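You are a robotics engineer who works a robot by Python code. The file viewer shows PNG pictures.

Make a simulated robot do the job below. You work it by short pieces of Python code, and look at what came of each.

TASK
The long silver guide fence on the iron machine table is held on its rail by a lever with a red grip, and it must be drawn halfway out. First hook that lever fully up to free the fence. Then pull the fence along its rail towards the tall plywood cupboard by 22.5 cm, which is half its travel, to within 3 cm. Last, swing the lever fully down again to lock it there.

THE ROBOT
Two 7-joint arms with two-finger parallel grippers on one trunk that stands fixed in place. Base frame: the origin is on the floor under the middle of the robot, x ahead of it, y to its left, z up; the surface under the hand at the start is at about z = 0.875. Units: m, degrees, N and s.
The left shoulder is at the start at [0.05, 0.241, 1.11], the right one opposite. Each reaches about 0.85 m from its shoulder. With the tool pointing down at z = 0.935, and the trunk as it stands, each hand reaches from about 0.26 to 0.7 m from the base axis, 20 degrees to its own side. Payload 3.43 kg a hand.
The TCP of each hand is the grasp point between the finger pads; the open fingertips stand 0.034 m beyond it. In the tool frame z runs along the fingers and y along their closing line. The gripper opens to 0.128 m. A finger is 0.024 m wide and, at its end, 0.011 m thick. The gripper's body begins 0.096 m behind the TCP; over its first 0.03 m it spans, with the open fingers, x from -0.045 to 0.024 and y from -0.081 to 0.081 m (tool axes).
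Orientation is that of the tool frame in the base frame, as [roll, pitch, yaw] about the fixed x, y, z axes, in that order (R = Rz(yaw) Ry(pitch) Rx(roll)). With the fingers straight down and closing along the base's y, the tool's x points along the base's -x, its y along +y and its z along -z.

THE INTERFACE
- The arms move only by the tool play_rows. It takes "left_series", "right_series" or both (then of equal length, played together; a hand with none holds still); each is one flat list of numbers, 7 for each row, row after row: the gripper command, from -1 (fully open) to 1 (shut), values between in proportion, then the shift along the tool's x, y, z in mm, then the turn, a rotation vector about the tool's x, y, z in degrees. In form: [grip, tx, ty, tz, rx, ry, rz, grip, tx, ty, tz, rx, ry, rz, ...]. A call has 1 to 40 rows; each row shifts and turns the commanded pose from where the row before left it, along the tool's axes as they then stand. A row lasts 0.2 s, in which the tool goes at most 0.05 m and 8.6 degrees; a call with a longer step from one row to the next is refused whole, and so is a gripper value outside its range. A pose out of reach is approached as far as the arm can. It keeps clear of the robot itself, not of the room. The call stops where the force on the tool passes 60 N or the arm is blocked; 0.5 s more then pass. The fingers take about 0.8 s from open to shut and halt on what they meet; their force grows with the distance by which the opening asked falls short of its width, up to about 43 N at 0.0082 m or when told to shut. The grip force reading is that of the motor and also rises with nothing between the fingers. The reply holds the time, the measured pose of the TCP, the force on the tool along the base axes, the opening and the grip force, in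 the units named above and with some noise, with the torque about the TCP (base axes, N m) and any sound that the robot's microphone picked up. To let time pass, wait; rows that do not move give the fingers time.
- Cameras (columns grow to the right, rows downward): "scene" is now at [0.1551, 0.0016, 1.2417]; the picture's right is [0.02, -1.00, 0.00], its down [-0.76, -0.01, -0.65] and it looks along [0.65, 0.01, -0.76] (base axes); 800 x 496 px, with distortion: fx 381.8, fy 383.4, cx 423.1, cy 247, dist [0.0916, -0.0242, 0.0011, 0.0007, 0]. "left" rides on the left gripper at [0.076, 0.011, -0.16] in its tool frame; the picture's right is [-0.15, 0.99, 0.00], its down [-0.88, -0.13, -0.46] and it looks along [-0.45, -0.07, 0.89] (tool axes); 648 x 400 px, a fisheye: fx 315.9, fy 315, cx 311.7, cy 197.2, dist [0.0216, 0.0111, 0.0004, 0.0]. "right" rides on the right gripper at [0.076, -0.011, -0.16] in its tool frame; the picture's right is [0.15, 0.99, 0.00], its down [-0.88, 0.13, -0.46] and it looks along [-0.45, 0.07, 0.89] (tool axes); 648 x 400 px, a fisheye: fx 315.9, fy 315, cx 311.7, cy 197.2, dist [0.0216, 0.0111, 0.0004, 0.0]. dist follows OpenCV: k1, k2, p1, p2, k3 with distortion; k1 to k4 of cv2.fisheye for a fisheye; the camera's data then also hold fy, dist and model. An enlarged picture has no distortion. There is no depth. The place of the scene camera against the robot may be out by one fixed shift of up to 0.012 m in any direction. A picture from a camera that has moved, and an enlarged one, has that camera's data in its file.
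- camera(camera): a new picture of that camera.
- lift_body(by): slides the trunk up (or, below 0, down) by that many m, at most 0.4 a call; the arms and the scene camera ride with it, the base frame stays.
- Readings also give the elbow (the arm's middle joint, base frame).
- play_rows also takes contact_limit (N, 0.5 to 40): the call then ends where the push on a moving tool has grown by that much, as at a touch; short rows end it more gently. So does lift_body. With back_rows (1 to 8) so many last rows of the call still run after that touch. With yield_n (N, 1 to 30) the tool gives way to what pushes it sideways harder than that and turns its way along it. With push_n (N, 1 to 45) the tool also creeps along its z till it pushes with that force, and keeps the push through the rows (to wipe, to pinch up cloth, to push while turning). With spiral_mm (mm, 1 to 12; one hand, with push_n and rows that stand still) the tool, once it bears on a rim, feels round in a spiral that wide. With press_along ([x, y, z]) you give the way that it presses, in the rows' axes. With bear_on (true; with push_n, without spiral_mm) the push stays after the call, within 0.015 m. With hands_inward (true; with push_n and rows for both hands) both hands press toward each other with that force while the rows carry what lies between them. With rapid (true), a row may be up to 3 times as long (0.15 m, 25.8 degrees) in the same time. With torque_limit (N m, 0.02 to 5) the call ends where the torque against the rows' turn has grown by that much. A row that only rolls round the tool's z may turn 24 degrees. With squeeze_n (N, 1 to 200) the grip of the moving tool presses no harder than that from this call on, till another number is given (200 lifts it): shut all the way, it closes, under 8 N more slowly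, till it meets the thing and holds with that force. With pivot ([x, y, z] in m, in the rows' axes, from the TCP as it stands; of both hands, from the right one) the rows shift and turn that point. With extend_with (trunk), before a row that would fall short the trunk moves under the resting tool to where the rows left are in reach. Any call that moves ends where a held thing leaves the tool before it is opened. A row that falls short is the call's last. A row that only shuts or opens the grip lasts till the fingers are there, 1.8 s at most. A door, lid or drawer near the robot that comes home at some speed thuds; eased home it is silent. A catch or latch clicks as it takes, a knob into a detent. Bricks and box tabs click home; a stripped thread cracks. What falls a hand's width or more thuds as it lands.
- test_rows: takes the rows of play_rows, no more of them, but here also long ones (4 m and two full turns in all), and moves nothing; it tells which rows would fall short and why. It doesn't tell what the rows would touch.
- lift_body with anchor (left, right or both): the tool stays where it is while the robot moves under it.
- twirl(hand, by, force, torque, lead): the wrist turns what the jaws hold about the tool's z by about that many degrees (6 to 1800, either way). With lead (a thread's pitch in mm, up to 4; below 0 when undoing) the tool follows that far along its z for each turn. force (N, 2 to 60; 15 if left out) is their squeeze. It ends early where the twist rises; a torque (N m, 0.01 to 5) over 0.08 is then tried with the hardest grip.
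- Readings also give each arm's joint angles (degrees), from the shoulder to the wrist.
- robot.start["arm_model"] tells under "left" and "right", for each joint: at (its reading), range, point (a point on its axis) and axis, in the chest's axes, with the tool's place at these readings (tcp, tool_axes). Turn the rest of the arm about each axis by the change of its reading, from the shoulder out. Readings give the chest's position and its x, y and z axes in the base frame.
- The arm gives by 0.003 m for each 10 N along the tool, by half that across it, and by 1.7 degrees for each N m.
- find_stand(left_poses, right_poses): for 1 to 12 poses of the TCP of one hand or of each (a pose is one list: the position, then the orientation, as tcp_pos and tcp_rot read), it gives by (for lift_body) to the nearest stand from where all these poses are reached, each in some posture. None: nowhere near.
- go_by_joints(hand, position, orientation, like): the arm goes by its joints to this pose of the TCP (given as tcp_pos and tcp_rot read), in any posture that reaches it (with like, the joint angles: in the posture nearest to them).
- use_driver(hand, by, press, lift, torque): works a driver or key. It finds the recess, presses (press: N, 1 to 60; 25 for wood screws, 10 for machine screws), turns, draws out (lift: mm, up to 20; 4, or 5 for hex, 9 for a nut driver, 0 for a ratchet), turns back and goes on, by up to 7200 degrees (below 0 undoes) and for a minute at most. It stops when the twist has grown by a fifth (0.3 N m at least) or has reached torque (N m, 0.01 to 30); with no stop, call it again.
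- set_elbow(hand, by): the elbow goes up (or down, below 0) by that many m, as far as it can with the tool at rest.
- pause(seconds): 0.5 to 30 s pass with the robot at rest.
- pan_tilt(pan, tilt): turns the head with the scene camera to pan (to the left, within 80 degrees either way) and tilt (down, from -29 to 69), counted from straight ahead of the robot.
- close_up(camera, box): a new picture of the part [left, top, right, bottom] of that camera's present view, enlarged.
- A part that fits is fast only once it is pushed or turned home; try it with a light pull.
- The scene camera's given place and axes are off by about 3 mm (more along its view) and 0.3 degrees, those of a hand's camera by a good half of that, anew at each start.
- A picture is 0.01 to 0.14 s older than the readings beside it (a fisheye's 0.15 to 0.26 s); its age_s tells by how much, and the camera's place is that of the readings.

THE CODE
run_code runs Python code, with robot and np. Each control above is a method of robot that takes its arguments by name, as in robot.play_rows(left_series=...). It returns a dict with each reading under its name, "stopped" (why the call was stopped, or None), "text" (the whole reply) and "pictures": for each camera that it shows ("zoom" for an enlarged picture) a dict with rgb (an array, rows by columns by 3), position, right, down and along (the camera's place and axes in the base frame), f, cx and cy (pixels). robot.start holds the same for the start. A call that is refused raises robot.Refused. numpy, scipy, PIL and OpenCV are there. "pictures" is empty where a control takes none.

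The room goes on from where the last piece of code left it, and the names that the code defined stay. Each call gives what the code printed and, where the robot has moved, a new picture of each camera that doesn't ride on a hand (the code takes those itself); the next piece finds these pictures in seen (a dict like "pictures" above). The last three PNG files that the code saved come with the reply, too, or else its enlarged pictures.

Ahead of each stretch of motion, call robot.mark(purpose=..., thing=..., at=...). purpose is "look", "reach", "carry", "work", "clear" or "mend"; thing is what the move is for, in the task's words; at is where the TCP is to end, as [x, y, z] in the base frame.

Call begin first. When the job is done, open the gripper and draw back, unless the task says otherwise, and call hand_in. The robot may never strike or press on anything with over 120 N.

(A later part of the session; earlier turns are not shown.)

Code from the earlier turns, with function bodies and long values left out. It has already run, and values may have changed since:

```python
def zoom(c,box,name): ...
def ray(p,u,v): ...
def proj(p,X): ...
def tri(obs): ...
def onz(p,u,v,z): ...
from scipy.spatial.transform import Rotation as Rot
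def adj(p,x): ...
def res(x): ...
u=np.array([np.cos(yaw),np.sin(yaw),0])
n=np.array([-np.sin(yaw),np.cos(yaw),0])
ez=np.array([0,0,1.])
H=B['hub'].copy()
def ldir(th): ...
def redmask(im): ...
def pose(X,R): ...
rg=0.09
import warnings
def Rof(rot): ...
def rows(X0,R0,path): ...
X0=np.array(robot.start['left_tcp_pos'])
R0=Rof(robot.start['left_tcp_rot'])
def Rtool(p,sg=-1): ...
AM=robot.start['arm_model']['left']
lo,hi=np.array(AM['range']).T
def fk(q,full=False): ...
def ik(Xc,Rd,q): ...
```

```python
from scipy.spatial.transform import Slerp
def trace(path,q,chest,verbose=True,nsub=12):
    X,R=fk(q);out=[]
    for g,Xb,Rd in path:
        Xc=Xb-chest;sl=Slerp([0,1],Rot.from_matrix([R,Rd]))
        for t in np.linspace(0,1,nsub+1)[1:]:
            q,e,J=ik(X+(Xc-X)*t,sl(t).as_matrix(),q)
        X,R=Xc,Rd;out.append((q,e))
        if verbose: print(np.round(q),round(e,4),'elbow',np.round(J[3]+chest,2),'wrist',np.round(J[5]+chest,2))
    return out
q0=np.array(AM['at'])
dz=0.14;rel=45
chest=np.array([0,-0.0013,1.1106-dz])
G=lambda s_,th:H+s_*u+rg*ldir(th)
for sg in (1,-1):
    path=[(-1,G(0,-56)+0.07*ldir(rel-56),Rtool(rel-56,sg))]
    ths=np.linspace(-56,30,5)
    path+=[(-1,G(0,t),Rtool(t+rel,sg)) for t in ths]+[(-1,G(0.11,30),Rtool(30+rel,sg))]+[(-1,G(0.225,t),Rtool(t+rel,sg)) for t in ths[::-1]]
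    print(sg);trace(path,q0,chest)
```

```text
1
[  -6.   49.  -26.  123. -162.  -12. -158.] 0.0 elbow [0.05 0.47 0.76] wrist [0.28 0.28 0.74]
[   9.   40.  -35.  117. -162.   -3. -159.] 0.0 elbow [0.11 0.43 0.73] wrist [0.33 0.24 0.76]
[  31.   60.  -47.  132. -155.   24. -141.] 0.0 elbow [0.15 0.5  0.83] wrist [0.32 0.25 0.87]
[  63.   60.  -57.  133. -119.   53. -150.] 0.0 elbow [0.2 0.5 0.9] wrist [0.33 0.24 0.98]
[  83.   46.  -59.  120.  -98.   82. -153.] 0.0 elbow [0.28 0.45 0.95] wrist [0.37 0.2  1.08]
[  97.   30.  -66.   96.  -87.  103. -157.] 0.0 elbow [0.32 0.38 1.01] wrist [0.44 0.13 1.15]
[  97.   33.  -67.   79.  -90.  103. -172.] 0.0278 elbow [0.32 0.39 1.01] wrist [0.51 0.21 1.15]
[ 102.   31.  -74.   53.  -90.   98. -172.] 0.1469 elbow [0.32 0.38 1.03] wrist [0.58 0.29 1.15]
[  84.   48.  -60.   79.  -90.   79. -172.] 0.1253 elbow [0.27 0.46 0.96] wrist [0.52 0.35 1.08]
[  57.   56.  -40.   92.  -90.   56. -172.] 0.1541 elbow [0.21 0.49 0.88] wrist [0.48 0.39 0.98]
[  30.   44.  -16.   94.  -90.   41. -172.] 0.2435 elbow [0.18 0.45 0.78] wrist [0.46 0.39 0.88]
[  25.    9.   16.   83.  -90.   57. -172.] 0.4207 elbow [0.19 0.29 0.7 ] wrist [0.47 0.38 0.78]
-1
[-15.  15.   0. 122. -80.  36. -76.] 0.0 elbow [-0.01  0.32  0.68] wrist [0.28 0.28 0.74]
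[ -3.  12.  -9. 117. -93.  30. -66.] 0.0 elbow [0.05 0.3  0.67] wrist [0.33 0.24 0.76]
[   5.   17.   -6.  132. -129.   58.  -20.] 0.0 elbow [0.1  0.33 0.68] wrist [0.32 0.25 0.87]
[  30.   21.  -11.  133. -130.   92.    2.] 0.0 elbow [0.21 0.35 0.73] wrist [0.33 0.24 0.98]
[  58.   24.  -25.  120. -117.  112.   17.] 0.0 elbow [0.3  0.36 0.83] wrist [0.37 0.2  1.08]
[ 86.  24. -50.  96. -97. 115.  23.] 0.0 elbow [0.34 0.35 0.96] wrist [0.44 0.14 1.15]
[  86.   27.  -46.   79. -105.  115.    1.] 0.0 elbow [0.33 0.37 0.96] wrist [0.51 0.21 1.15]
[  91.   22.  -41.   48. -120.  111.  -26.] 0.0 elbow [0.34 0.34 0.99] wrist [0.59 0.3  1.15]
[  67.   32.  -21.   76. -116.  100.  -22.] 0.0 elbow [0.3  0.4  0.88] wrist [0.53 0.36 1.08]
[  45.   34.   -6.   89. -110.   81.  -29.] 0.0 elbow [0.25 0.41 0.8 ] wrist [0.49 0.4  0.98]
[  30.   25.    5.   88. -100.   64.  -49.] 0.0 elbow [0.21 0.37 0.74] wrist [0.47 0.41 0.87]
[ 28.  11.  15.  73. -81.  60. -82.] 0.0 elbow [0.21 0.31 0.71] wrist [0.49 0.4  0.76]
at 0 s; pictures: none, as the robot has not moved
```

```python
def approach(Xs,Rs,qs,chest,rel,N=26,back=0.055,g1=0.0):
    Xp=H+rg*ldir(-56)+back*ldir(rel-56);Rp=Rtool(rel-56)
    qp,e,_=ik(Xp-chest,Rp,[-5,28,-12,122,-85,30,-70])
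    out=[]
    C1=Xs+0.05*n-0.02*ez; C2=Xp+0.07*ldir(rel-56)
    for t in np.linspace(0,1,N+1)[1:]:
        s_=0.5*t+0.5*(3*t*t-2*t**3)
        R=fk(qs+(qp-qs)*s_)[1]
        X=(1-s_)**3*Xs+3*(1-s_)**2*s_*C1+3*(1-s_)*s_**2*C2+s_**3*Xp
        out.append((-1+(g1+1)*min(1,2*t),X,R))
    out[-1]=(g1,Xp,Rp)
    return out,qp
for dz in (0.1,0.15,0.18):
  for rel in (35,45):
    o=dz*ez;chest=np.array([0,-0.0013,1.1106-dz])
    path,qp=approach(X0-o,R0,q0,chest,rel,N=8)
    for th1 in (20,40,55):
        ths=np.linspace(-56,th1,5)
        p2=path+[(0,G(0,t),Rtool(t+rel)) for t in ths]+[(0,G(0.11,th1),Rtool(th1+rel))]+[(0,G(0.225,t),Rtool(t+rel)) for t in ths[::-1]]+[(0,G(0.225,-62),Rtool(-62+rel)),(0,G(0.225,-56)+0.1*n,Rtool(-56+rel))]
        p2=[(g,X+o,R) for g,X,R in p2]
        try: print(dz,rel,th1,robot.test_rows(left_series=rows(X0,R0,p2))['text'])
        except robot.Refused as e: print(dz,rel,e)
```

```text
0.1 35 20 left hand would fall short: row 14, 15, 16, 17, 18, 19 (row 14: joint 7 at its end (1 is at the shoulder); short by 0.011 m and 0.0 degrees; another posture of the arm reaches the last pose; with extend_with the robot looks for a place from which the rows are in reach)
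0.1 35 40 left hand would fall short: row 14, 15, 16, 17, 18, 19, 20, 21 (row 14: joint 7 at its end (1 is at the shoulder); short by 0.027 m and 0.0 degrees; another posture of the arm reaches the last pose; with extend_with the robot looks for a place from which the rows are in reach)
0.1 35 55 left hand would fall short: row 14, 15, 16, 17, 18, 19, 20, 21 (row 14: joint 6, 7 at its end (1 is at the shoulder); short by 0.063 m and 0.0 degrees; another posture of the arm reaches the last pose; with extend_with the robot looks for a place from which the rows are in reach)
0.1 45 20 left hand would fall short: row 14, 15, 16, 17, 18, 19, 20, 21 (row 14: joint 7 at its end (1 is at the shoulder); short by 0.011 m and 1.0 degrees; another posture of the arm reaches the last pose; with extend_with the robot looks for a place from which the rows are in reach)
0.1 45 40 left hand would fall short: row 14, 15, 16, 17, 18, 19, 20, 21 (row 14: joint 7 at its end (1 is at the shoulder); short by 0.04 m and 0.0 degrees; another posture of the arm reaches the last pose; with extend_with the robot looks for a place from which the rows are in reach)
0.1 45 55 left hand would fall short: row 14, 15, 16, 17, 18, 19, 20, 21 (row 14: joint 6, 7 at its end (1 is at the shoulder); short by 0.092 m and 0.0 degrees; another posture of the arm reaches the last pose; with extend_with the robot looks for a place from which the rows are in reach)
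0.15 35 20 left hand would fall short: row 14, 15, 16, 17, 18, 19, 20, 21 (row 14: joint 7 at its end (1 is at the shoulder); short by 0.012 m and 0.0 degrees; another posture of the arm reaches the last pose; with extend_with the robot looks for a place from which the rows are in reach)
0.15 35 40 left hand would fall short: row 14, 15, 16, 17, 18, 19, 20, 21 (row 14: joint 7 at its end (1 is at the shoulder); short by 0.033 m and 0.0 degrees; another posture of the arm reaches the last pose; with extend_with the robot looks for a place from which the rows are in reach)
0.15 35 55 left hand would fall short: row 14, 15, 16, 17, 18, 19, 20, 21 (row 14: joint 6, 7 at its end (1 is at the shoulder); short by 0.076 m and 0.0 degrees; another posture of the arm reaches the last pose; with extend_with the robot looks for a place from which the rows are in reach)
0.15 45 20 every row is in reach
0.15 45 40 left hand would fall short: row 14, 15, 16, 17, 18, 19, 20, 21 (row 14: joint 6, 7 at its end (1 is at the shoulder); short by 0.048 m and 0.0 degrees; another posture of the arm reaches the last pose; with extend_with the robot looks for a place from which the rows are in reach)
0.15 45 55 left hand would fall short: row 14, 15, 16, 17, 18, 19, 20, 21 (row 14: joint 6, 7 at its end (1 is at the shoulder); short by 0.11 m and 1.0 degrees; another posture of the arm reaches the last pose; with extend_with the robot looks for a place from which the rows are in reach)
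0.18 35 20 left hand would fall short: row 14, 15, 16, 17, 18, 19, 20, 21 (row 14: joint 7 at its end (1 is at the shoulder); short by 0.011 m and 1.0 degrees; another posture of the arm reaches the last pose; with extend_with the robot looks for a place from which the rows are in reach)
0.18 35 40 left hand would fall short: row 14, 15, 16, 17, 18, 19, 20, 21 (row 14: joint 7 at its end (1 is at the shoulder); short by 0.036 m and 1.0 degrees; another posture of the arm reaches the last pose; with extend_with the robot looks for a place from which the rows are in reach)
0.18 35 55 left hand would fall short: row 14, 15, 16, 17, 18, 19, 20, 21 (row 14: joint 6, 7 at its end (1 is at the shoulder); short by 0.087 m and 0.0 degrees; another posture of the arm reaches the last pose; with extend_with the robot looks for a place from which the rows are in reach)
0.18 45 20 every row is in reach
0.18 45 40 left hand would fall short: row 15 (row 15: the arm is stretched; short by 0.024 m and 0.0 degrees; another posture of the arm reaches the last pose; with extend_with the robot looks for a place from which the rows are in reach)
0.18 45 55 left hand would fall short: row 14, 15, 16 (row 14: joint 3, 6 at its end (1 is at the shoulder); short by 0.023 m and 0.0 degrees; another posture of the arm reaches the last pose; with extend_with the robot looks for a place from which the rows are in reach)
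at 0 s; pictures: scene
```

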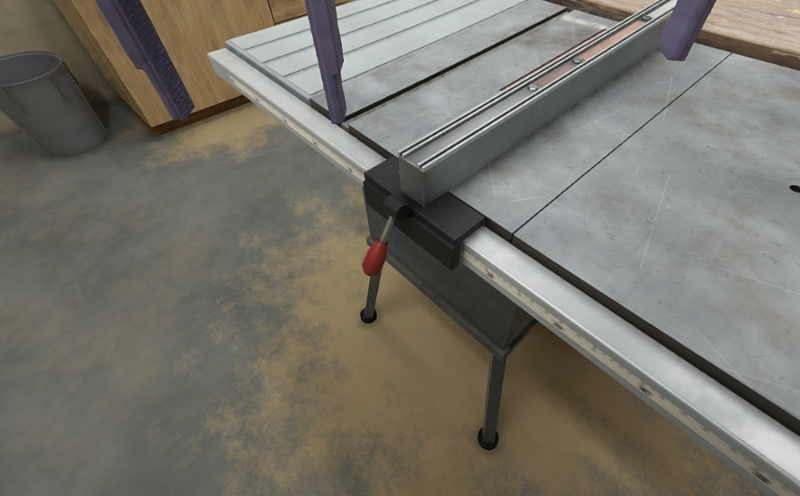

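```python
def Rg(th,rel,psi):
    l=ldir(th);t=ldir(th+90);a=np.radians(rel);b=np.radians(psi)
    z=-(np.cos(a)*l+np.sin(a)*(np.cos(b)*t-np.sin(b)*u)); y=-(np.cos(b)*u+np.sin(b)*t)
    return np.c_[np.cross(y,z),y,z]
def approach(Xs,Rs,qs,chest,rel,psi,N=26,back=0.06,g1=0.0):
    Rp=Rg(-56,rel,psi);Xp=H+rg*ldir(-56)-back*Rp[:,2]
    qp,e,_=ik(Xp-chest,Rp,[5,40,-35,115,-80,50,-70])
    out=[]
    C1=Xs+0.02*n-0.08*ez; C2=Xp-0.06*Rp[:,2]+0.02*ez
    for t in np.linspace(0,1,N+1)[1:]:
        s_=0.5*t+0.5*(3*t*t-2*t**3)
        R=fk(qs+(qp-qs)*s_)[1]
        X=(1-s_)**3*Xs+3*(1-s_)**2*s_*C1+3*(1-s_)*s_**2*C2+s_**3*Xp
        out.append((-1+(g1+1)*min(1,2*t),X,R))
    out[-1]=(g1,Xp,Rp)
    return out,qp
for dz in (0.0,0.08):
 for psi in (30,45):
  for rel in (45,60):
    o=dz*ez;chest=np.array([0,-0.0013,1.1106-dz])
    path,qp=approach(X0-o,R0,q0,chest,rel,psi,N=8)
    for th1 in (20,40,60):
        ths=np.linspace(-56,th1,5)
        p2=path+[(0,G(0,t),Rg(t,rel,psi)) for t in ths]+[(0,G(0.11,th1),Rg(th1,rel,psi))]+[(0,G(0.225,t),Rg(t,rel,psi)) for t in list(ths[::-1])+[-62]]+[(0,G(0.225,-56)-0.1*Rg(-56,rel,psi)[:,2],Rg(-56,rel,psi))]
        p2=[(g,X+o,R) for g,X,R in p2]
        try: print(dz,psi,rel,th1,robot.test_rows(left_series=rows(X0,R0,p2))['text'][:170])
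        except robot.Refused as e: print(dz,rel,e)
```

```text
0.0 30 45 20 left hand would fall short: row 9, 15 (row 9: the arm would meet the robot's body; short by 0.038 m and 0.0 degrees; another posture of the arm reaches the last pose; wit
0.0 30 45 40 left hand would fall short: row 9, 14, 15, 16 (row 9: the arm would meet the robot's body; short by 0.038 m and 0.0 degrees; another posture of the arm reaches the last p
0.0 30 45 60 left hand would fall short: row 9, 13, 14, 15, 16, 17 (row 9: the arm would meet the robot's body; short by 0.038 m and 0.0 degrees; another posture of the arm reaches th
0.0 30 60 20 left hand would fall short: row 15, 16 (row 15: joint 7 at its end (1 is at the shoulder); short by 0.047 m and 0.0 degrees; another posture of the arm reaches the last p
0.0 30 60 40 left hand would fall short: row 14, 15, 16 (row 14: joint 7 at its end (1 is at the shoulder); short by 0.056 m and 0.0 degrees; another posture of the arm reaches the la
0.0 30 60 60 left hand would fall short: row 13, 14, 15, 16, 17 (row 13: joint 7 at its end (1 is at the shoulder); short by 0.019 m and 12.0 degrees; another posture of the arm reach
0.0 45 45 20 left hand would fall short: row 6, 7, 8, 9, 10 (row 6: the arm would meet the robot's body; short by 0.01 m and 8.0 degrees; another posture of the arm reaches the last p
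0.0 45 45 40 left hand would fall short: row 6, 7, 8, 9, 10, 14, 15, 16 (row 6: the arm would meet the robot's body; short by 0.01 m and 8.0 degrees; another posture of the arm reache
0.0 45 45 60 left hand would fall short: row 6, 7, 8, 9, 10, 13, 14, 15, 16 (row 6: the arm would meet the robot's body; short by 0.01 m and 8.0 degrees; another posture of the arm re
0.0 45 60 20 left hand would fall short: row 7, 8, 9, 10 (row 7: the arm would meet the robot's body; short by 0.005 m and 4.0 degrees; another posture of the arm reaches the last pos
0.0 45 60 40 left hand would fall short: row 7, 8, 9, 10, 14, 15, 16 (row 7: the arm would meet the robot's body; short by 0.005 m and 4.0 degrees; another posture of the arm reaches 
0.0 45 60 60 left hand would fall short: row 7, 8, 9, 10, 13, 14, 15, 16 (row 7: the arm would meet the robot's body; short by 0.005 m and 4.0 degrees; another posture of the arm reac
0.08 30 45 20 left hand would fall short: row 15, 16 (row 15: joint 7 at its end (1 is at the shoulder); short by 0.091 m and 0.0 degrees; another posture of the arm reaches the last p
0.08 30 45 40 left hand would fall short: row 14, 15, 16, 17 (row 14: joint 7 at its end (1 is at the shoulder); short by 0.081 m and 0.0 degrees; another posture of the arm reaches th
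0.08 30 45 60 left hand would fall short: row 13, 14, 15, 16, 17 (row 13: joint 7 at its end (1 is at the shoulder); short by 0.022 m and 14.0 degrees; another posture of the arm reach
0.08 30 60 20 left hand would fall short: row 15, 16 (row 15: joint 7 at its end (1 is at the shoulder); short by 0.096 m and 0.0 degrees; another posture of the arm reaches the last p
0.08 30 60 40 left hand would fall short: row 14, 15, 16, 17 (row 14: joint 7 at its end (1 is at the shoulder); short by 0.092 m and 0.0 degrees; another posture of the arm reaches th
0.08 30 60 60 left hand would fall short: row 13, 14, 15, 16, 17 (row 13: joint 6, 7 at its end (1 is at the shoulder); short by 0.026 m and 16.0 degrees; another posture of the arm re
0.08 45 45 20 left hand would fall short: row 8, 9, 10, 15 (row 8: the arm would meet the robot's body; short by 0.011 m and 13.0 degrees; another posture of the arm reaches the last p
0.08 45 45 40 left hand would fall short: row 8, 9, 10, 14, 15, 16 (row 8: the arm would meet the robot's body; short by 0.011 m and 13.0 degrees; another posture of the arm reaches th
0.08 45 45 60 left hand would fall short: row 8, 9, 10, 13, 14, 15, 16, 17 (row 8: the arm would meet the robot's body; short by 0.011 m and 13.0 degrees; another posture of the arm re
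0.08 45 60 20 left hand would fall short: row 8, 15 (row 8: the arm would meet the robot's body; short by 0.013 m and 13.0 degrees; another posture of the arm reaches the last pose; wi
0.08 45 60 40 left hand would fall short: row 8, 14, 15, 16 (row 8: the arm would meet the robot's body; short by 0.013 m and 13.0 degrees; another posture of the arm reaches the last 
0.08 45 60 60 left hand would fall short: row 8, 13, 14, 15, 16, 17 (row 8: the arm would meet the robot's body; short by 0.013 m and 13.0 degrees; another posture of the arm reaches t
at 0 s; pictures: scene
```

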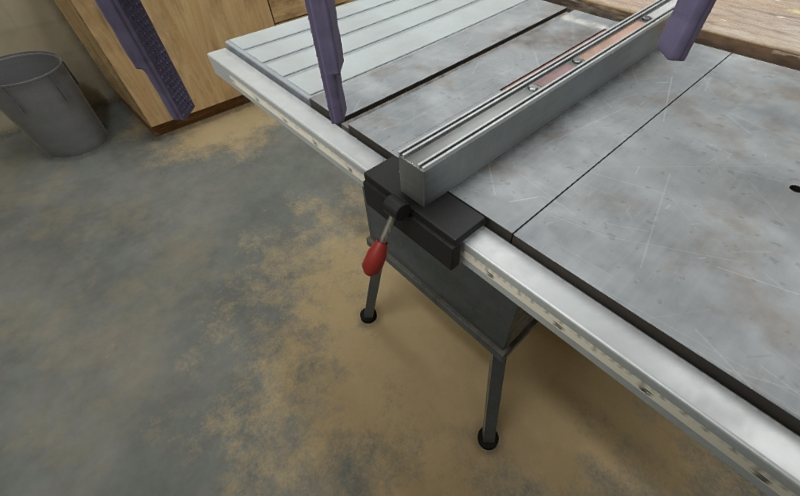

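```python
for a in (40,60,90,-60,-90,-136,-170):
    print(a,robot.test_rows(left_series=[-1,0,0,0,0,0,a])['text'][:200])
psi=30;rel=60;th1=20;chest=np.array([0,-0.0013,1.1106])
path,qp=approach(X0,R0,q0,chest,rel,psi,N=8);print(qp)
ths=np.linspace(-56,th1,5)
p2=path+[(0,G(0,t),Rg(t,rel,psi)) for t in ths]+[(0,G(0.11,th1),Rg(th1,rel,psi))]+[(0,G(0.225,t),Rg(t,rel,psi)) for t in list(ths[::-1])]
_=trace(p2,q0,chest)
print(np.array(rows(X0,R0,p2)).reshape(-1,7).round(0))
```

```text
40 every row is in reach
60 left hand would fall short: row 1 (row 1: joint 6, 7 at its end (1 is at the shoulder); short by 0.002 m and 9.0 degrees; another posture of the arm reaches the last pose; with extend_with the robot l
90 left hand would fall short: row 1 (row 1: joint 6, 7 at its end (1 is at the shoulder); short by 0.001 m and 39.0 degrees; another posture of the arm reaches the last pose; with extend_with the robot 
-60 every row is in reach
-90 every row is in reach
-136 every row is in reach
-170 every row is in reach
[ -25.5492    5.4771  -17.764   116.0109 -134.7598    0.516   -64.3119]
[  92.   32.  -60.   88.  -84.  114. -119.] 0.0 elbow [0.32 0.39 1.13] wrist [0.48 0.19 1.29]
[  74.   37.  -42.   96.  -86.  109. -115.] 0.0 elbow [0.3  0.41 1.05] wrist [0.47 0.24 1.23]
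[  50.   42.  -27.  105.  -83.   94. -112.] 0.0 elbow [0.24 0.44 0.97] wrist [0.45 0.3  1.14]
[  21.   45.  -14.  111.  -78.   73. -111.] 0.0 elbow [0.15 0.45 0.91] wrist [0.4  0.34 1.02]
[  -4.   37.   -6.  116.  -78.   52. -110.] 0.0 elbow [0.05 0.42 0.86] wrist [0.33 0.33 0.91]
[ -19.   23.   -6.  118.  -82.   34. -109.] 0.0 elbow [-0.02  0.36  0.83] wrist [0.27 0.28 0.84]
[ -25.   10.  -10.  118.  -88.   18. -108.] 0.0 elbow [-0.06  0.29  0.83] wrist [0.23 0.22 0.81]
[ -27.   -0.  -14.  116.  -95.    7. -108.] 0.0 elbow [-0.07  0.23  0.83] wrist [0.22 0.17 0.8 ]
[ -18.  -10.   -9.  108. -111.   13.  -98.] 0.0 elbow [-0.02  0.18  0.81] wrist [0.28 0.15 0.8 ]
[ -19.  -23.   -5.  125. -164.   41.  -66.] 0.0002 elbow [-0.02  0.12  0.83] wrist [0.27 0.16 0.89]
[ 115.   16. -147.  132. -164.   68.  104.] 0.0224 elbow [0.33 0.31 1.22] wrist [0.28 0.14 0.98]
[ 134.    7. -146.  128. -132.   46.   86.] 0.0 elbow [0.28 0.26 1.31] wrist [0.32 0.11 1.06]
[ 143.   -3. -146.  114.  -79.   39.   37.] 0.0 elbow [0.25 0.21 1.35] wrist [0.37 0.06 1.11]
[ 133.   15. -147.  104.  -87.   45.   21.] 0.0 elbow [0.28 0.31 1.3 ] wrist [0.44 0.14 1.11]
[ 125.   23. -147.   86.  -82.   45.   -3.] 0.0 elbow [0.3  0.35 1.26] wrist [0.52 0.22 1.11]
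[ 122.   36. -147.   99. -118.   30.   30.] 0.0 elbow [0.28 0.42 1.23] wrist [0.47 0.27 1.06]
[ 100.   53. -128.  102. -164.   29.   58.] 0.0 elbow [0.25 0.48 1.13] wrist [0.44 0.3  0.98]
[  23.   44.  -36.   95. -164.   21.   10.] 0.0 elbow [0.16 0.45 0.91] wrist [0.43 0.32 0.89]
[  17.   29.  -26.   79. -164.   -6.    1.] 0.0 elbow [0.15 0.38 0.85] wrist [0.43 0.31 0.8 ]
[[  -1.    5.    2.   22.    9.   -0.   -2.]
 [  -0.   11.    5.   36.   15.    1.   -5.]
 [  -0.   14.   16.   46.   19.    3.  -11.]
 [   0.    8.   33.   46.   21.    2.  -17.]
 [   0.   -7.   40.   32.   21.   -1.  -19.]
 [   0.  -19.   29.   17.   20.   -5.  -17.]
 [   0.  -17.   11.   13.   17.   -6.  -10.]
 [   0.   -8.    2.   13.   12.   -4.   -5.]
 [   0.   -0.    0.   60.    0.    0.    0.]
 [   0.   17.  -15.  -20.   -5.  -16.    8.]
 [   0.   17.  -15.  -20.   -5.  -16.    8.]
 [   0.   17.  -15.  -20.   -5.  -16.    8.]
 [   0.   17.  -15.  -20.   -5.  -16.    8.]
 [   0.  -28.  -95.   48.    0.    0.    0.]
 [   0.  -29. -100.   50.    0.    0.    0.]
 [   0.   -8.   15.   24.    5.   16.   -8.]
 [   0.   -8.   15.   24.    5.   16.   -8.]
 [   0.   -8.   15.   24.    5.   16.   -8.]
 [   0.   -8.   15.   24.    5.   16.   -8.]]
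at 0 s; pictures: scene
```

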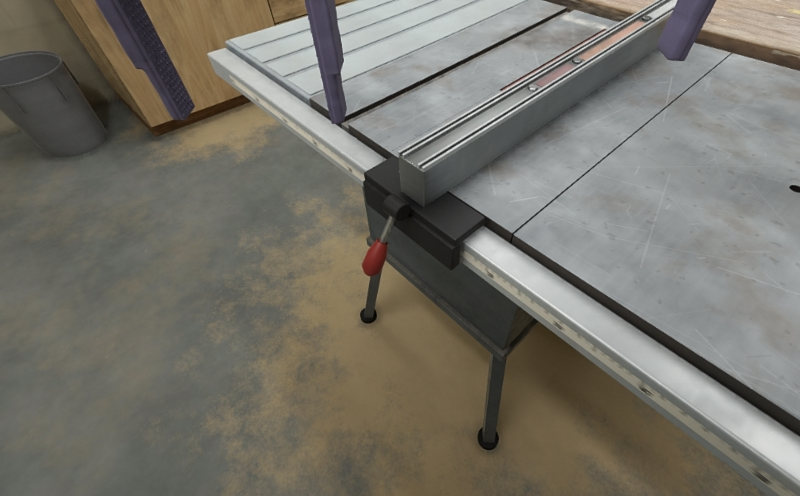

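```python
def Rg(th,rel,psi):
    l=ldir(th);t=ldir(th+90);a=np.radians(rel);b=np.radians(psi)
    z=-(np.cos(a)*l+np.sin(a)*(np.cos(b)*t-np.sin(b)*u)); y=(np.cos(b)*u+np.sin(b)*t)
    return np.c_[np.cross(y,z),y,z]
def approach(Xs,Rs,rel,psi,N=26,back=0.06,g1=0.0):
    Rp=Rg(-56,rel,psi);Xp=H+rg*ldir(-56)-back*Rp[:,2]
    out=[];sl=Slerp([0,1],Rot.from_matrix([Rs,Rp]))
    C1=Xs+0.01*n-0.09*ez; C2=Xp-0.02*Rp[:,2]+0.06*ez
    for t in np.linspace(0,1,N+1)[1:]:
        s_=min(1,0.5*t+0.5*(3*t*t-2*t**3))
        X=(1-s_)**3*Xs+3*(1-s_)**2*s_*C1+3*(1-s_)*s_**2*C2+s_**3*Xp
        out.append((-1+(g1+1)*min(1,2*t),X,sl(s_).as_matrix()))
    return out
for dz in (0.0,0.08):
 for psi in (15,22,30):
  for rel in (50,60,70):
    o=dz*ez
    path=approach(X0-o,R0,rel,psi,N=4)
    for th1 in (20,40,60):
        ths=np.linspace(-56,th1,5)
        p2=path+[(0,G(0,t),Rg(t,rel,psi)) for t in ths]+[(0,G(0.11,th1),Rg(th1,rel,psi))]+[(0,G(0.225,t),Rg(t,rel,psi)) for t in list(ths[::-1])+[-62]]+[(0,G(0.225,-56)-0.1*Rg(-56,rel,psi)[:,2],Rg(-56,rel,psi))]
        p2=[(g,X+o,R) for g,X,R in p2]
        try: print(dz,psi,rel,th1,robot.test_rows(left_series=rows(X0,R0,p2))['text'].split('; another')[0][:170])
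        except robot.Refused as e: print(dz,rel,e)
```

```text
er); short by 0.046 m and 15.0 degrees
0.0 15 60 60 left hand would fall short: row 3, 4, 5, 6, 9, 10, 11, 12, 13, 14 (row 3: joint 5 at its end (1 is at the shoulder); short by 0.046 m and 15.0 degrees
0.0 15 70 20 left hand would fall short: row 3, 4, 5, 6, 11, 12, 13 (row 3: joint 5 at its end (1 is at the shoulder); short by 0.025 m and 8.0 degrees
0.0 15 70 40 left hand would fall short: row 3, 4, 5, 6, 10, 11, 12, 13 (row 3: joint 5 at its end (1 is at the shoulder); short by 0.025 m and 8.0 degrees
0.0 15 70 60 left hand would fall short: row 3, 4, 5, 6, 9, 10, 11, 12, 13, 14 (row 3: joint 5 at its end (1 is at the shoulder); short by 0.025 m and 8.0 degrees
0.0 22 50 20 left hand would fall short: row 3, 4, 5, 6, 7, 8, 11, 12 (row 3: joint 4, 5 at its end (1 is at the shoulder); short by 0.069 m and 23.0 degrees
0.0 22 50 40 left hand would fall short: row 3, 4, 5, 6, 7, 10, 11, 12, 13 (row 3: joint 4, 5 at its end (1 is at the shoulder); short by 0.069 m and 23.0 degrees
0.0 22 50 60 left hand would fall short: row 3, 4, 5, 6, 7, 9, 10, 11, 12, 13 (row 3: joint 4, 5 at its end (1 is at the shoulder); short by 0.069 m and 23.0 degrees
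0.0 22 60 20 left hand would fall short: row 3, 4, 5, 6, 7, 11, 12 (row 3: joint 4, 5 at its end (1 is at the shoulder); short by 0.051 m and 17.0 degrees
0.0 22 60 40 left hand would fall short: row 3, 4, 5, 6, 7, 10, 11, 12, 13 (row 3: joint 4, 5 at its end (1 is at the shoulder); short by 0.051 m and 17.0 degrees
0.0 22 60 60 left hand would fall short: row 3, 4, 5, 6, 7, 9, 10, 11, 12, 13 (row 3: joint 4, 5 at its end (1 is at the shoulder); short by 0.051 m and 17.0 degrees
0.0 22 70 20 left hand would fall short: row 3, 4, 5, 6, 7, 11, 12 (row 3: joint 5 at its end (1 is at the shoulder); short by 0.03 m and 9.0 degrees
0.0 22 70 40 left hand would fall short: row 3, 4, 5, 6, 10, 11, 12, 13 (row 3: joint 5 at its end (1 is at the shoulder); short by 0.03 m and 9.0 degrees
0.0 22 70 60 left hand would fall short: row 3, 4, 5, 6, 9, 10, 11, 12, 13 (row 3: joint 5 at its end (1 is at the shoulder); short by 0.03 m and 9.0 degrees
0.0 30 50 20 left hand would fall short: row 3, 4, 5, 6, 7, 8, 11, 15, 16, 17 (row 3: joint 4, 5 at its end (1 is at the shoulder); short by 0.07 m and 24.0 degrees
0.0 30 50 40 left hand would fall short: row 3, 4, 5, 6, 7, 10, 11, 12, 15, 16, 17 (row 3: joint 4, 5 at its end (1 is at the shoulder); short by 0.07 m and 24.0 degrees
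0.0 30 50 60 left hand would fall short: row 3, 4, 5, 6, 7, 9, 10, 11, 12, 13, 15, 16, 17 (row 3: joint 4, 5 at its end (1 is at the shoulder); short by 0.07 m and 24.0 degrees
0.0 30 60 20 left hand would fall short: row 3, 4, 5, 6, 7, 11, 12, 15, 16, 17 (row 3: joint 4, 5 at its end (1 is at the shoulder); short by 0.052 m and 17.0 degrees
0.0 30 60 40 left hand would fall short: row 3, 4, 5, 6, 7, 10, 11, 12, 15, 16, 17 (row 3: joint 4, 5 at its end (1 is at the shoulder); short by 0.052 m and 17.0 degrees
0.0 30 60 60 left hand would fall short: row 3, 4, 5, 6, 7, 9, 10, 11, 12, 13, 15, 16, 17 (row 3: joint 4, 5 at its end (1 is at the shoulder); short by 0.052 m and 17.0 degrees
0.0 30 70 20 left hand would fall short: row 3, 4, 5, 6, 7, 11, 12, 15, 16, 17 (row 3: joint 5 at its end (1 is at the shoulder); short by 0.025 m and 8.0 degrees
0.0 30 70 40 left hand would fall short: row 3, 4, 5, 6, 10, 11, 12, 15, 16, 17 (row 3: joint 5 at its end (1 is at the shoulder); short by 0.025 m and 8.0 degrees
0.0 30 70 60 left hand would fall short: row 3, 4, 5, 6, 9, 10, 11, 12, 13, 15, 16, 17 (row 3: joint 5 at its end (1 is at the shoulder); short by 0.025 m and 8.0 degrees
0.08 15 50 20 left hand would fall short: row 3, 4, 5, 6, 10, 11, 12, 13 (row 3: joint 4 at its end (1 is at the shoulder); short by 0.042 m and 22.0 degrees
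0.08 15 50 40 left hand would fall short: row 3, 4, 5, 6, 10, 11, 12, 13, 14 (row 3: joint 4 at its end (1 is at the shoulder); short by 0.042 m and 22.0 degrees
0.08 15 50 60 left hand would fall short: row 3, 4, 5, 6, 9, 10, 11, 12, 13, 14 (row 3: joint 4 at its end (1 is at the shoulder); short by 0.042 m and 22.0 degrees
0.08 15 60 20 left hand would fall short: row 3, 4, 5, 6, 10, 11, 12, 13 (row 3: joint 4 at its end (1 is at the shoulder); short by 0.029 m and 15.0 degrees
0.08 15 60 40 left hand would fall short: row 3, 4, 5, 6, 10, 11, 12, 13, 14 (row 3: joint 4 at its end (1 is at the shoulder); short by 0.029 m and 15.0 degrees
0.08 15 60 60 left hand would fall short: row 3, 4, 5, 6, 9, 10, 11, 12, 13, 14 (row 3: joint 4 at its end (1 is at the shoulder); short by 0.029 m and 15.0 degrees
0.08 15 70 20 left hand would fall short: row 3, 4, 5, 6, 10, 11, 12, 13, 14 (row 3: joint 4 at its end (1 is at the shoulder); short by 0.014 m and 7.0 degrees
0.08 15 70 40 left hand would fall short: row 3, 4, 5, 6, 10, 11, 12, 13, 14 (row 3: joint 4 at its end (1 is at the shoulder); short by 0.014 m and 7.0 degrees
0.08 15 70 60 left hand would fall short: row 3, 4, 5, 6, 9, 10, 11, 12, 13, 14 (row 3: joint 4 at its end (1 is at the shoulder); short by 0.014 m and 7.0 degrees
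0.08 22 50 20 left hand would fall short: row 3, 4, 5, 6, 7, 11, 12 (row 3: joint 4 at its end (1 is at the shoulder); short by 0.048 m and 25.0 degrees
0.08 22 50 40 left hand would fall short: row 3, 4, 5, 6, 7, 10, 11, 12, 13 (row 3: joint 4 at its end (1 is at the shoulder); short by 0.048 m and 25.0 degrees
0.08 22 50 60 left hand would fall short: row 3, 4, 5, 6, 9, 10, 11, 12, 13, 14 (row 3: joint 4 at its end (1 is at the shoulder); short by 0.048 m and 25.0 degrees
0.08 22 60 20 left hand would fall short: row 3, 4, 5, 6, 7, 11, 12, 13 (row 3: joint 4 at its end (1 is at the shoulder); short by 0.035 m and 18.0 degrees
0.08 22 60 40 left hand would fall short: row 3, 4, 5, 6, 10, 11, 12, 13 (row 3: joint 4 at its end (1 is at the shoulder); short by 0.035 m and 18.0 degrees
0.08 22 60 60 left hand would fall short: row 3, 4, 5, 6, 9, 10, 11, 12, 13, 14 (row 3: joint 4 at its end (1 is at the shoulder); short by 0.035 m and 18.0 degrees
0.08 22 70 20 left hand would fall short: row 3, 4, 5, 6, 10, 11, 12, 13 (row 3: joint 4 at its end (1 is at the shoulder); short by 0.018 m and 9.0 degrees
0.08 22 70 40 left hand would fall short: row 3, 4, 5, 6, 10, 11, 12, 13 (row 3: joint 4 at its end (1 is at the shoulder); short by 0.018 m and 9.0 degrees
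0.08 22 70 60 left hand would fall short: row 3, 4, 5, 6, 9, 10, 11, 12, 13, 14 (row 3: joint 4 at its end (1 is at the shoulder); short by 0.018 m and 9.0 degrees
0.08 30 50 20 left hand would fall short: row 3, 4, 5, 6, 7, 11, 12, 15, 16, 17 (row 3: joint 4 at its end (1 is at the shoulder); short by 0.05 m and 25.0 degrees
0.08 30 50 40 left hand would fall short: row 3, 4, 5, 6, 7, 10, 11, 12, 13, 15, 16, 17 (row 3: joint 4 at its end (1 is at the shoulder); short by 0.05 m and 25.0 degrees
0.08 30 50 60 left hand would fall short: row 3, 4, 5, 6, 7, 9, 10, 11, 12, 13, 15, 16, 17 (row 3: joint 4 at its end (1 is at the shoulder); short by 0.05 m and 25.0 degrees
0.08 30 60 20 left hand would fall short: row 3, 4, 5, 6, 7, 11, 12, 16, 17 (row 3: joint 4 at its end (1 is at the shoulder); short by 0.036 m and 18.0 degrees
0.08 30 60 40 left hand would fall short: row 3, 4, 5, 6, 10, 11, 12, 13, 16, 17 (row 3: joint 4 at its end (1 is at the shoulder); short by 0.036 m and 18.0 degrees
0.08 30 60 60 left hand would fall short: row 3, 4, 5, 6, 9, 10, 11, 12, 13, 16, 17 (row 3: joint 4 at its end (1 is at the shoulder); short by 0.036 m and 18.0 degrees
0.08 30 70 20 left hand would fall short: row 3, 4, 5, 6, 11, 12 (row 3: joint 4 at its end (1 is at the shoulder); short by 0.018 m and 9.0 degrees
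0.08 30 70 40 left hand would fall short: row 3, 4, 5, 6, 10, 11, 12, 13 (row 3: joint 4 at its end (1 is at the shoulder); short by 0.018 m and 9.0 degrees
0.08 30 70 60 left hand would fall short: row 3, 4, 5, 6, 9, 10, 11, 12, 13 (row 3: joint 4 at its end (1 is at the shoulder); short by 0.018 m and 9.0 degrees
at 0 s; pictures: scene
```

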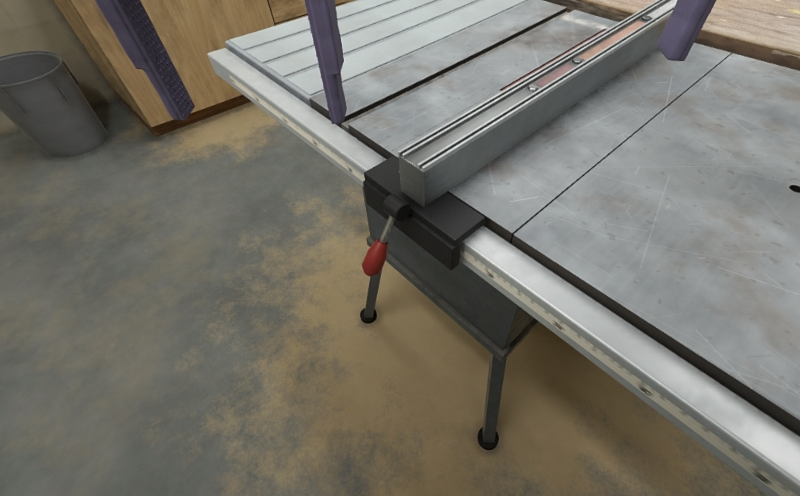

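```python
def pit(th,p0=25,span=42): return p0+span*np.tanh((th+56)/span)
def approach(Xs,Rs,qs,chest,p0,N=26,back=0.06,g1=0.0):
    Rp=Rtool(p0);Xp=H+rg*ldir(-56)-back*Rp[:,2]
    out=[];sl=Slerp([0,1],Rot.from_matrix([Rs,Rp]))
    C1=Xs+0.015*n-0.04*ez; C2=Xp-0.04*Rp[:,2]
    for t in np.linspace(0,1,N+1)[1:]:
        s_=min(1,0.5*t+0.5*(3*t*t-2*t**3))
        X=(1-s_)**3*Xs+3*(1-s_)**2*s_*C1+3*(1-s_)*s_**2*C2+s_**3*Xp
        out.append((-1+(g1+1)*min(1,2*t),X,sl(s_).as_matrix()))
    return out
for dz in (0.06,0.10,0.13):
  for p0 in (22,30):
    o=dz*ez;chest=np.array([0,-0.0013,1.1106-dz])
    path=approach(X0-o,R0,q0,chest,p0,N=6)
    for th1 in (20,45,70):
        ths=np.linspace(-56,th1,6)
        p2=path+[(0,G(0,t),Rtool(pit(t,p0))) for t in ths]+[(0,G(0.11,th1),Rtool(pit(th1,p0)))]+[(0,G(0.225,t),Rtool(pit(t,p0))) for t in list(ths[::-1])+[-62]]+[(0,G(0.225,-56)+0.1*ldir(p0),Rtool(p0))]
        p3=[(g,X+o,R) for g,X,R in p2]
        try: print(dz,p0,th1,robot.test_rows(left_series=rows(X0,R0,p3))['text'].split('; another')[0][:170])
        except robot.Refused as e: print(dz,rel,e)
        if dz==0.13 and p0==30 and th1==45: trace(p2,q0,chest)
```

```text
0.06 22 20 every row is in reach
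0.06 22 45 every row is in reach
0.06 22 70 every row is in reach
0.06 30 20 every row is in reach
0.06 30 45 every row is in reach
0.06 30 70 every row is in reach
0.1 22 20 every row is in reach
0.1 22 45 every row is in reach
0.1 22 70 every row is in reach
0.1 30 20 every row is in reach
0.1 30 45 every row is in reach
0.1 30 70 every row is in reach
0.13 22 20 every row is in reach
0.13 22 45 every row is in reach
0.13 22 70 every row is in reach
0.13 30 20 every row is in reach
0.13 30 45 every row is in reach
[  95.   31.  -63.   84.  -81.  114. -107.] 0.0 elbow [0.32 0.39 1.01] wrist [0.49 0.19 1.17]
[ 80.  36. -47.  92. -82. 110. -85.] 0.0 elbow [0.31 0.41 0.95] wrist [0.48 0.24 1.13]
[ 62.  42. -33. 106. -85.  98. -61.] 0.0 elbow [0.27 0.44 0.88] wrist [0.44 0.28 1.07]
[ 45.  49. -26. 120. -92.  80. -36.] 0.0 elbow [0.21 0.47 0.84] wrist [0.38 0.29 1.02]
[  32.   50.  -22.  130. -108.   67.   -9.] 0.0 elbow [0.17 0.47 0.82] wrist [0.34 0.28 0.97]
[  26.   45.  -22.  136. -126.   66.   12.] 0.0 elbow [0.16 0.45 0.79] wrist [0.32 0.25 0.95]
[  29.   36.  -30.  127. -134.   64.    9.] 0.0 elbow [0.19 0.42 0.77] wrist [0.35 0.22 0.92]
[  48.   34.  -34.  123. -123.   91.   16.] 0.0 elbow [0.26 0.4  0.81] wrist [0.37 0.2  1.  ]
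[  62.   30.  -39.  116. -113.  105.   20.] 0.0 elbow [0.3  0.39 0.86] wrist [0.39 0.18 1.06]
[  72.   29.  -43.  110. -105.  110.   23.] 0.0 elbow [0.32 0.38 0.91] wrist [0.41 0.16 1.1 ]
[  80.   26.  -46.  103. -101.  112.   23.] 0.0 elbow [0.33 0.36 0.94] wrist [0.42 0.15 1.14]
[ 86.  23. -49.  96. -99. 113.  22.] 0.0 elbow [0.34 0.35 0.97] wrist [0.44 0.14 1.16]
[  86.   26.  -46.   78. -105.  111.    1.] 0.0 elbow [0.33 0.37 0.97] wrist [0.51 0.21 1.16]
[  93.   23.  -46.   47. -113.  107.  -25.] 0.0 elbow [0.34 0.35 1.01] wrist [0.59 0.3  1.16]
[  86.   28.  -44.   58. -112.  106.  -22.] 0.0 elbow [0.33 0.37 0.98] wrist [0.58 0.31 1.14]
[  79.   32.  -41.   66. -111.  103.  -21.] 0.0 elbow [0.32 0.39 0.94] wrist [0.56 0.32 1.1 ]
[  70.   36.  -36.   73. -111.   96.  -21.] 0.0 elbow [0.3  0.41 0.91] wrist [0.55 0.34 1.06]
[  58.   39.  -30.   80. -108.   82.  -23.] 0.0 elbow [0.27 0.43 0.86] wrist [0.53 0.36 1.  ]
[  43.   38.  -21.   83. -103.   62.  -33.] 0.0 elbow [0.23 0.42 0.81] wrist [0.51 0.38 0.92]
[  39.   36.  -18.   82. -100.   56.  -38.] 0.0 elbow [0.23 0.42 0.8 ] wrist [0.51 0.38 0.89]
[ 36.  50. -11.  94. -93.  67. -30.] 0.0 elbow [0.18 0.48 0.83] wrist [0.45 0.44 0.97]
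0.13 30 70 every row is in reach
at 0 s; pictures: scene
```

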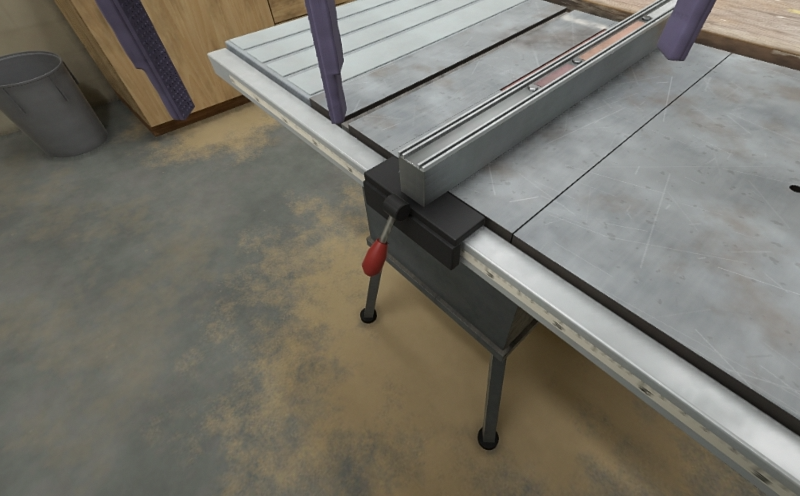

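```python
robot.mark(purpose='reach',thing='lever with a red grip',at=[float(v) for v in G(0,-56)])
r=robot.lift_body(by=-0.09)
robot.mark(purpose='look',thing='guide fence and tall plywood cupboard',at=[float(v) for v in r['left_tcp_pos']])
r=robot.pan_tilt(pan=5,tilt=32)
print(r['text'])
```

```text
time: 2.9
left_tcp_pos: [0.4825, 0.1479, 0.9868]
left_tcp_rot: [-179.9, 0.0, -179.9]
left_force: [0.2, -0.6, 1.0]
left_ft_torque: [0.0, -0.02, 0.01]
left_opening: 0.1279
left_grip_force: 0.1
left_joint angles: [104.0, 27.5, -72.8, 81.6, -80.2, 114.9, -121.8]
left_elbow: [0.3233, 0.3665, 1.097]
right_tcp_pos: [0.4462, -0.2425, 1.057]
right_tcp_rot: [180.0, 0.1, 179.8]
right_force: [-0.4, 0.7, -0.8]
right_ft_torque: [-0.01, 0.0, 0.03]
right_opening: 0.1281
right_grip_force: 0.0
right_joint angles: [123.9, 41.1, -89.0, 83.5, -65.5, 115.1, -131.8]
right_elbow: [0.2526, -0.4281, 1.1564]
trunk travel left (down, up): [-0.191, 0.21]
chest position: [-0.0007, 0.0009, 1.02]
chest axes: [[1.0, 0.0, 0.0], [0.0, 1.0, 0.0], [0.0, 0.0, 1.0]]
head pan, tilt: [5.0, 32.1]
at 3 s; pictures: scene
```

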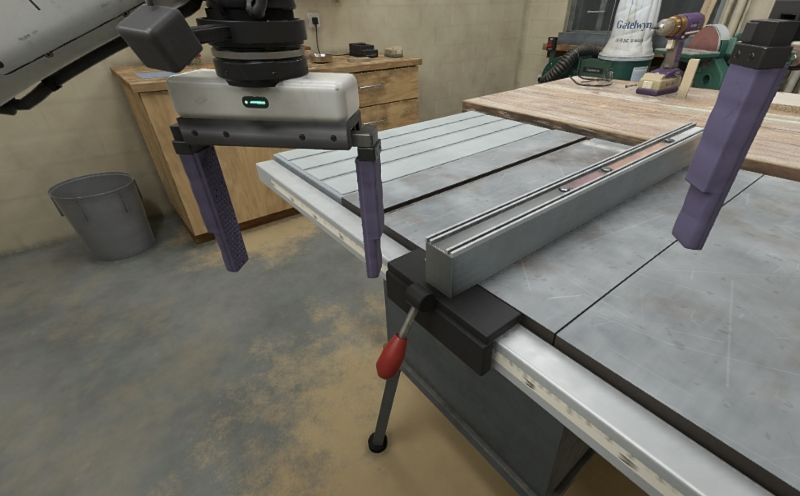

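```python
S1=seen['scene']
zoom('scene',[360,225,545,390],'zs5')
P1={c:robot.camera(camera=c)['pictures'][c] for c in ('left','right')}
robot.mark(purpose='look',thing='tall plywood cupboard',at=[float(v) for v in r['left_tcp_pos']])
r=robot.pan_tilt(pan=-80,tilt=20)
```

```text
zs5 {'position': array([0.1693, 0.0088, 1.1803]), 'right': array([ 0.0876, -0.9962,  0.    ]), 'down': array([-0.5293, -0.0466, -0.8472]), 'along': array([ 0.8439,  0.0743, -0.5313]), 'f': 1173.8, 'cx': 311.1, 'cy': 67.2, 'age_s': 0.038, 'rgb': (499, 800, 3)}
at 5 s; pictures: scene, zs5.png
```

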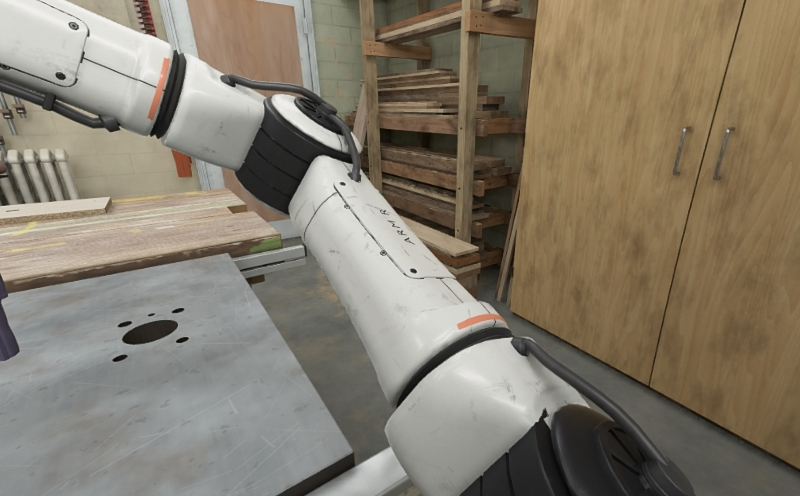

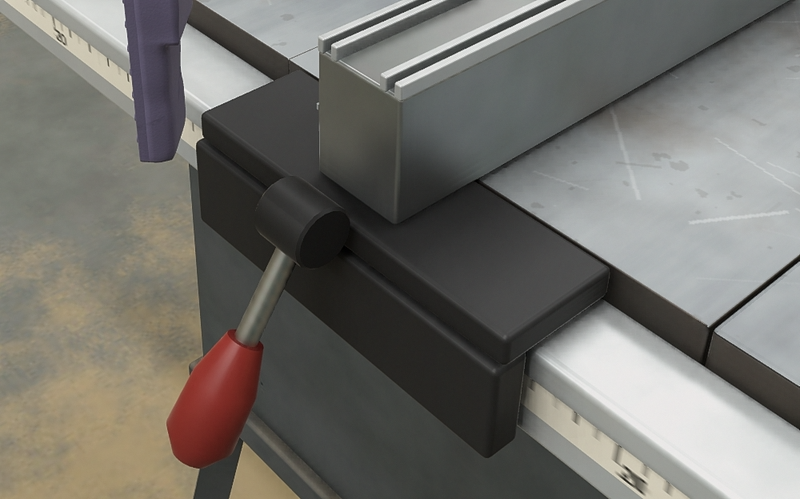

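```python
S2=seen['scene']
print('cupboard foot',[((onz(S2,a,b,0)-H)@u,(onz(S2,a,b,0)-H)@n) for a,b in [(511,312),(650,388),(795,487)]])
cur=r
def now(r,h='left'): return np.array(r[h+'_tcp_pos']),Rof(r[h+'_tcp_rot'])
def approach(Xs,Rs,p0,sg,N=26,back=0.06,g1=0.0):
    Rp=Rtool(p0,sg);Xp=H+rg*ldir(-56)-back*Rp[:,2]
    out=[];sl=Slerp([0,1],Rot.from_matrix([Rs,Rp]))
    C1=Xs+(Xp-Xs)*[0.4,0.4,0.1]; C2=Xp-0.05*Rp[:,2]
    for t in np.linspace(0,1,N+1)[1:]:
        s_=min(1,0.5*t+0.5*(3*t*t-2*t**3))
        X=(1-s_)**3*Xs+3*(1-s_)**2*s_*C1+3*(1-s_)*s_**2*C2+s_**3*Xp
        out.append((-1+(g1+1)*min(1,2*t),X,sl(s_).as_matrix()))
    return out
SL=-0.225
def full(h,sg,dz,p0,p1,th1):
    Xs,Rs=now(cur,h);o=dz*ez
    path=approach(Xs-o,Rs,p0,sg,N=3)
    ths=np.linspace(-56,th1,4);pf=lambda t:p0+(p1-p0)*min(1,(t+56)/86)
    p2=path+[(0,G(0,t),Rtool(pf(t),sg)) for t in ths]+[(0,G(SL/2,th1),Rtool(pf(th1),sg))]+[(0,G(SL,t),Rtool(pf(t),sg)) for t in list(ths[::-1])+[-62]]+[(0,G(SL,-56)+0.1*ldir(max(p0,80)),Rtool(p0,sg))]
    p3=[(g,X+o,R) for g,X,R in p2]
    try: return robot.test_rows(**{h+'_series':rows(Xs,Rs,p3)})['text'].split('; another')[0].replace('hand would fall short','')[:130]
    except robot.Refused as e: return str(e)
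for dz in (0,-0.09):
    for p0,p1 in [(45,75),(60,75),(60,90),(75,75),(75,90),(60,105)]:
        print(dz,p0,p1,full('left',1,dz,p0,p1,30))
```

```text
cupboard foot [(np.float64(-2.0955761296823807), np.float64(-1.1837210277308736)), (np.float64(-2.0922426741604983), np.float64(-0.3712265176980862)), (np.float64(-1.9935075272812324), np.float64(0.11848301597032784))]
0 45 75 every row is in reach
0 60 75 every row is in reach
0 60 90 every row is in reach
0 75 75 every row is in reach
0 75 90 every row is in reach
0 60 105 every row is in reach
-0.09 45 75 every row is in reach
-0.09 60 75 every row is in reach
-0.09 60 90 every row is in reach
-0.09 75 75 every row is in reach
-0.09 75 90 every row is in reach
-0.09 60 105 every row is in reach
at 5 s; pictures: scene
```

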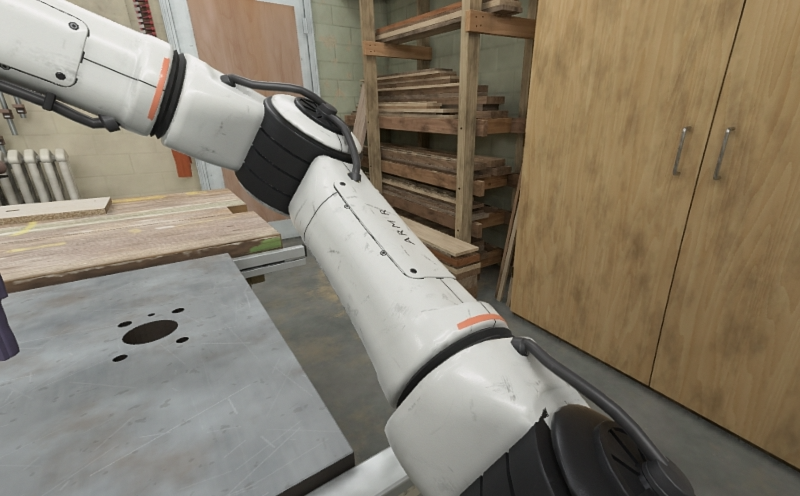

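```python
robot.mark(purpose='look',thing='guide fence and its lever',at=[float(v) for v in cur['left_tcp_pos']])
cur=robot.pan_tilt(pan=-10,tilt=48)
for p0,p1 in [(25,90),(35,90),(45,90),(35,100),(45,100),(45,110)]:
    for th1 in (15,40,70):
        print(p0,p1,th1,full('left',1,0,p0,p1,th1))
chest=np.array(cur['chest position'])
Xs,Rs=now(cur);p0,p1,th1=40,95,30
ths=np.linspace(-56,th1,4);pf=lambda t:p0+(p1-p0)*min(1,(t+56)/86)
_=trace(approach(Xs,Rs,p0,1,N=3)+[(0,G(0,t),Rtool(pf(t),1)) for t in ths]+[(0,G(SL/2,th1),Rtool(pf(th1),1))]+[(0,G(SL,t),Rtool(pf(t),1)) for t in list(ths[::-1])],np.array(cur['left_joint angles']),chest)
```

```text
25 90 15 left : row 12, 13, 14 (row 12: joint 5 at its end (1 is at the shoulder); short by 0.016 m and 8.0 degrees; the last pose is in re
25 90 40 left : row 12, 13, 14 (row 12: joint 5 at its end (1 is at the shoulder); short by 0.016 m and 7.0 degrees; the last pose is in re
25 90 70 left : row 12, 13, 14 (row 12: joint 5 at its end (1 is at the shoulder); short by 0.014 m and 7.0 degrees; the last pose is in re
35 90 15 left : row 13 (row 13: joint 5 at its end (1 is at the shoulder); short by 0.006 m and 2.0 degrees
35 90 40 left : row 13 (row 13: joint 5 at its end (1 is at the shoulder); short by 0.006 m and 2.0 degrees
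35 90 70 left : row 13 (row 13: joint 5 at its end (1 is at the shoulder); short by 0.006 m and 2.0 degrees
45 90 15 every row is in reach
45 90 40 every row is in reach
45 90 70 every row is in reach
35 100 15 left : row 13 (row 13: joint 5 at its end (1 is at the shoulder); short by 0.006 m and 3.0 degrees
35 100 40 left : row 13 (row 13: joint 5 at its end (1 is at the shoulder); short by 0.005 m and 3.0 degrees
35 100 70 left : row 13 (row 13: joint 5 at its end (1 is at the shoulder); short by 0.006 m and 3.0 degrees
45 100 15 every row is in reach
45 100 40 every row is in reach
45 100 70 every row is in reach
45 110 15 every row is in reach
45 110 40 every row is in reach
45 110 70 left : row 7, 8, 9, 10 (row 7: joint 6, 7 at its end (1 is at the shoulder); short by 0.042 m and 1.0 degrees
[  86.   33.  -54.  103.  -96.  112. -126.] 0.0 elbow [0.32 0.4  1.01] wrist [0.42 0.17 1.18]
[  58.   42.  -41.  128. -115.   94. -143.] 0.0 elbow [0.26 0.44 0.91] wrist [0.35 0.21 1.08]
[  41.   50.  -40.  131. -124.   67. -161.] 0.0 elbow [0.2  0.47 0.87] wrist [0.34 0.23 0.99]
[  42.   42.  -47.  122. -131.   64. -162.] 0.0 elbow [0.22 0.44 0.85] wrist [0.37 0.2  0.95]
[  57.   37.  -47.  119. -117.   90. -160.] 0.0 elbow [0.27 0.42 0.89] wrist [0.39 0.18 1.04]
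[  75.   28.  -54.  104. -103.  108. -157.] 0.0 elbow [0.32 0.38 0.96] wrist [0.43 0.14 1.11]
[  96.   18.  -73.   80.  -86.  114. -161.] 0.0 elbow [0.35 0.32 1.06] wrist [0.49 0.08 1.16]
[  95.    9.  -70.   90.  -82.  114. -141.] 0.0 elbow [0.36 0.27 1.05] wrist [ 0.41 -0.    1.16]
[  94.   -5.  -68.   91.  -81.  114. -125.] 0.0 elbow [0.36 0.2  1.05] wrist [ 0.34 -0.08  1.16]
[  79.    1.  -64.  116. -102.  112. -118.] 0.0 elbow [0.36 0.23 0.97] wrist [ 0.27 -0.02  1.11]
[  65.    8.  -69.  131. -130.  105. -119.] 0.0 elbow [0.33 0.27 0.9 ] wrist [0.23 0.02 1.04]
[  58.   16.  -83.  135. -160.   87. -118.] 0.0 elbow [0.31 0.31 0.86] wrist [0.21 0.04 0.95]
at 7 s; pictures: scene
```

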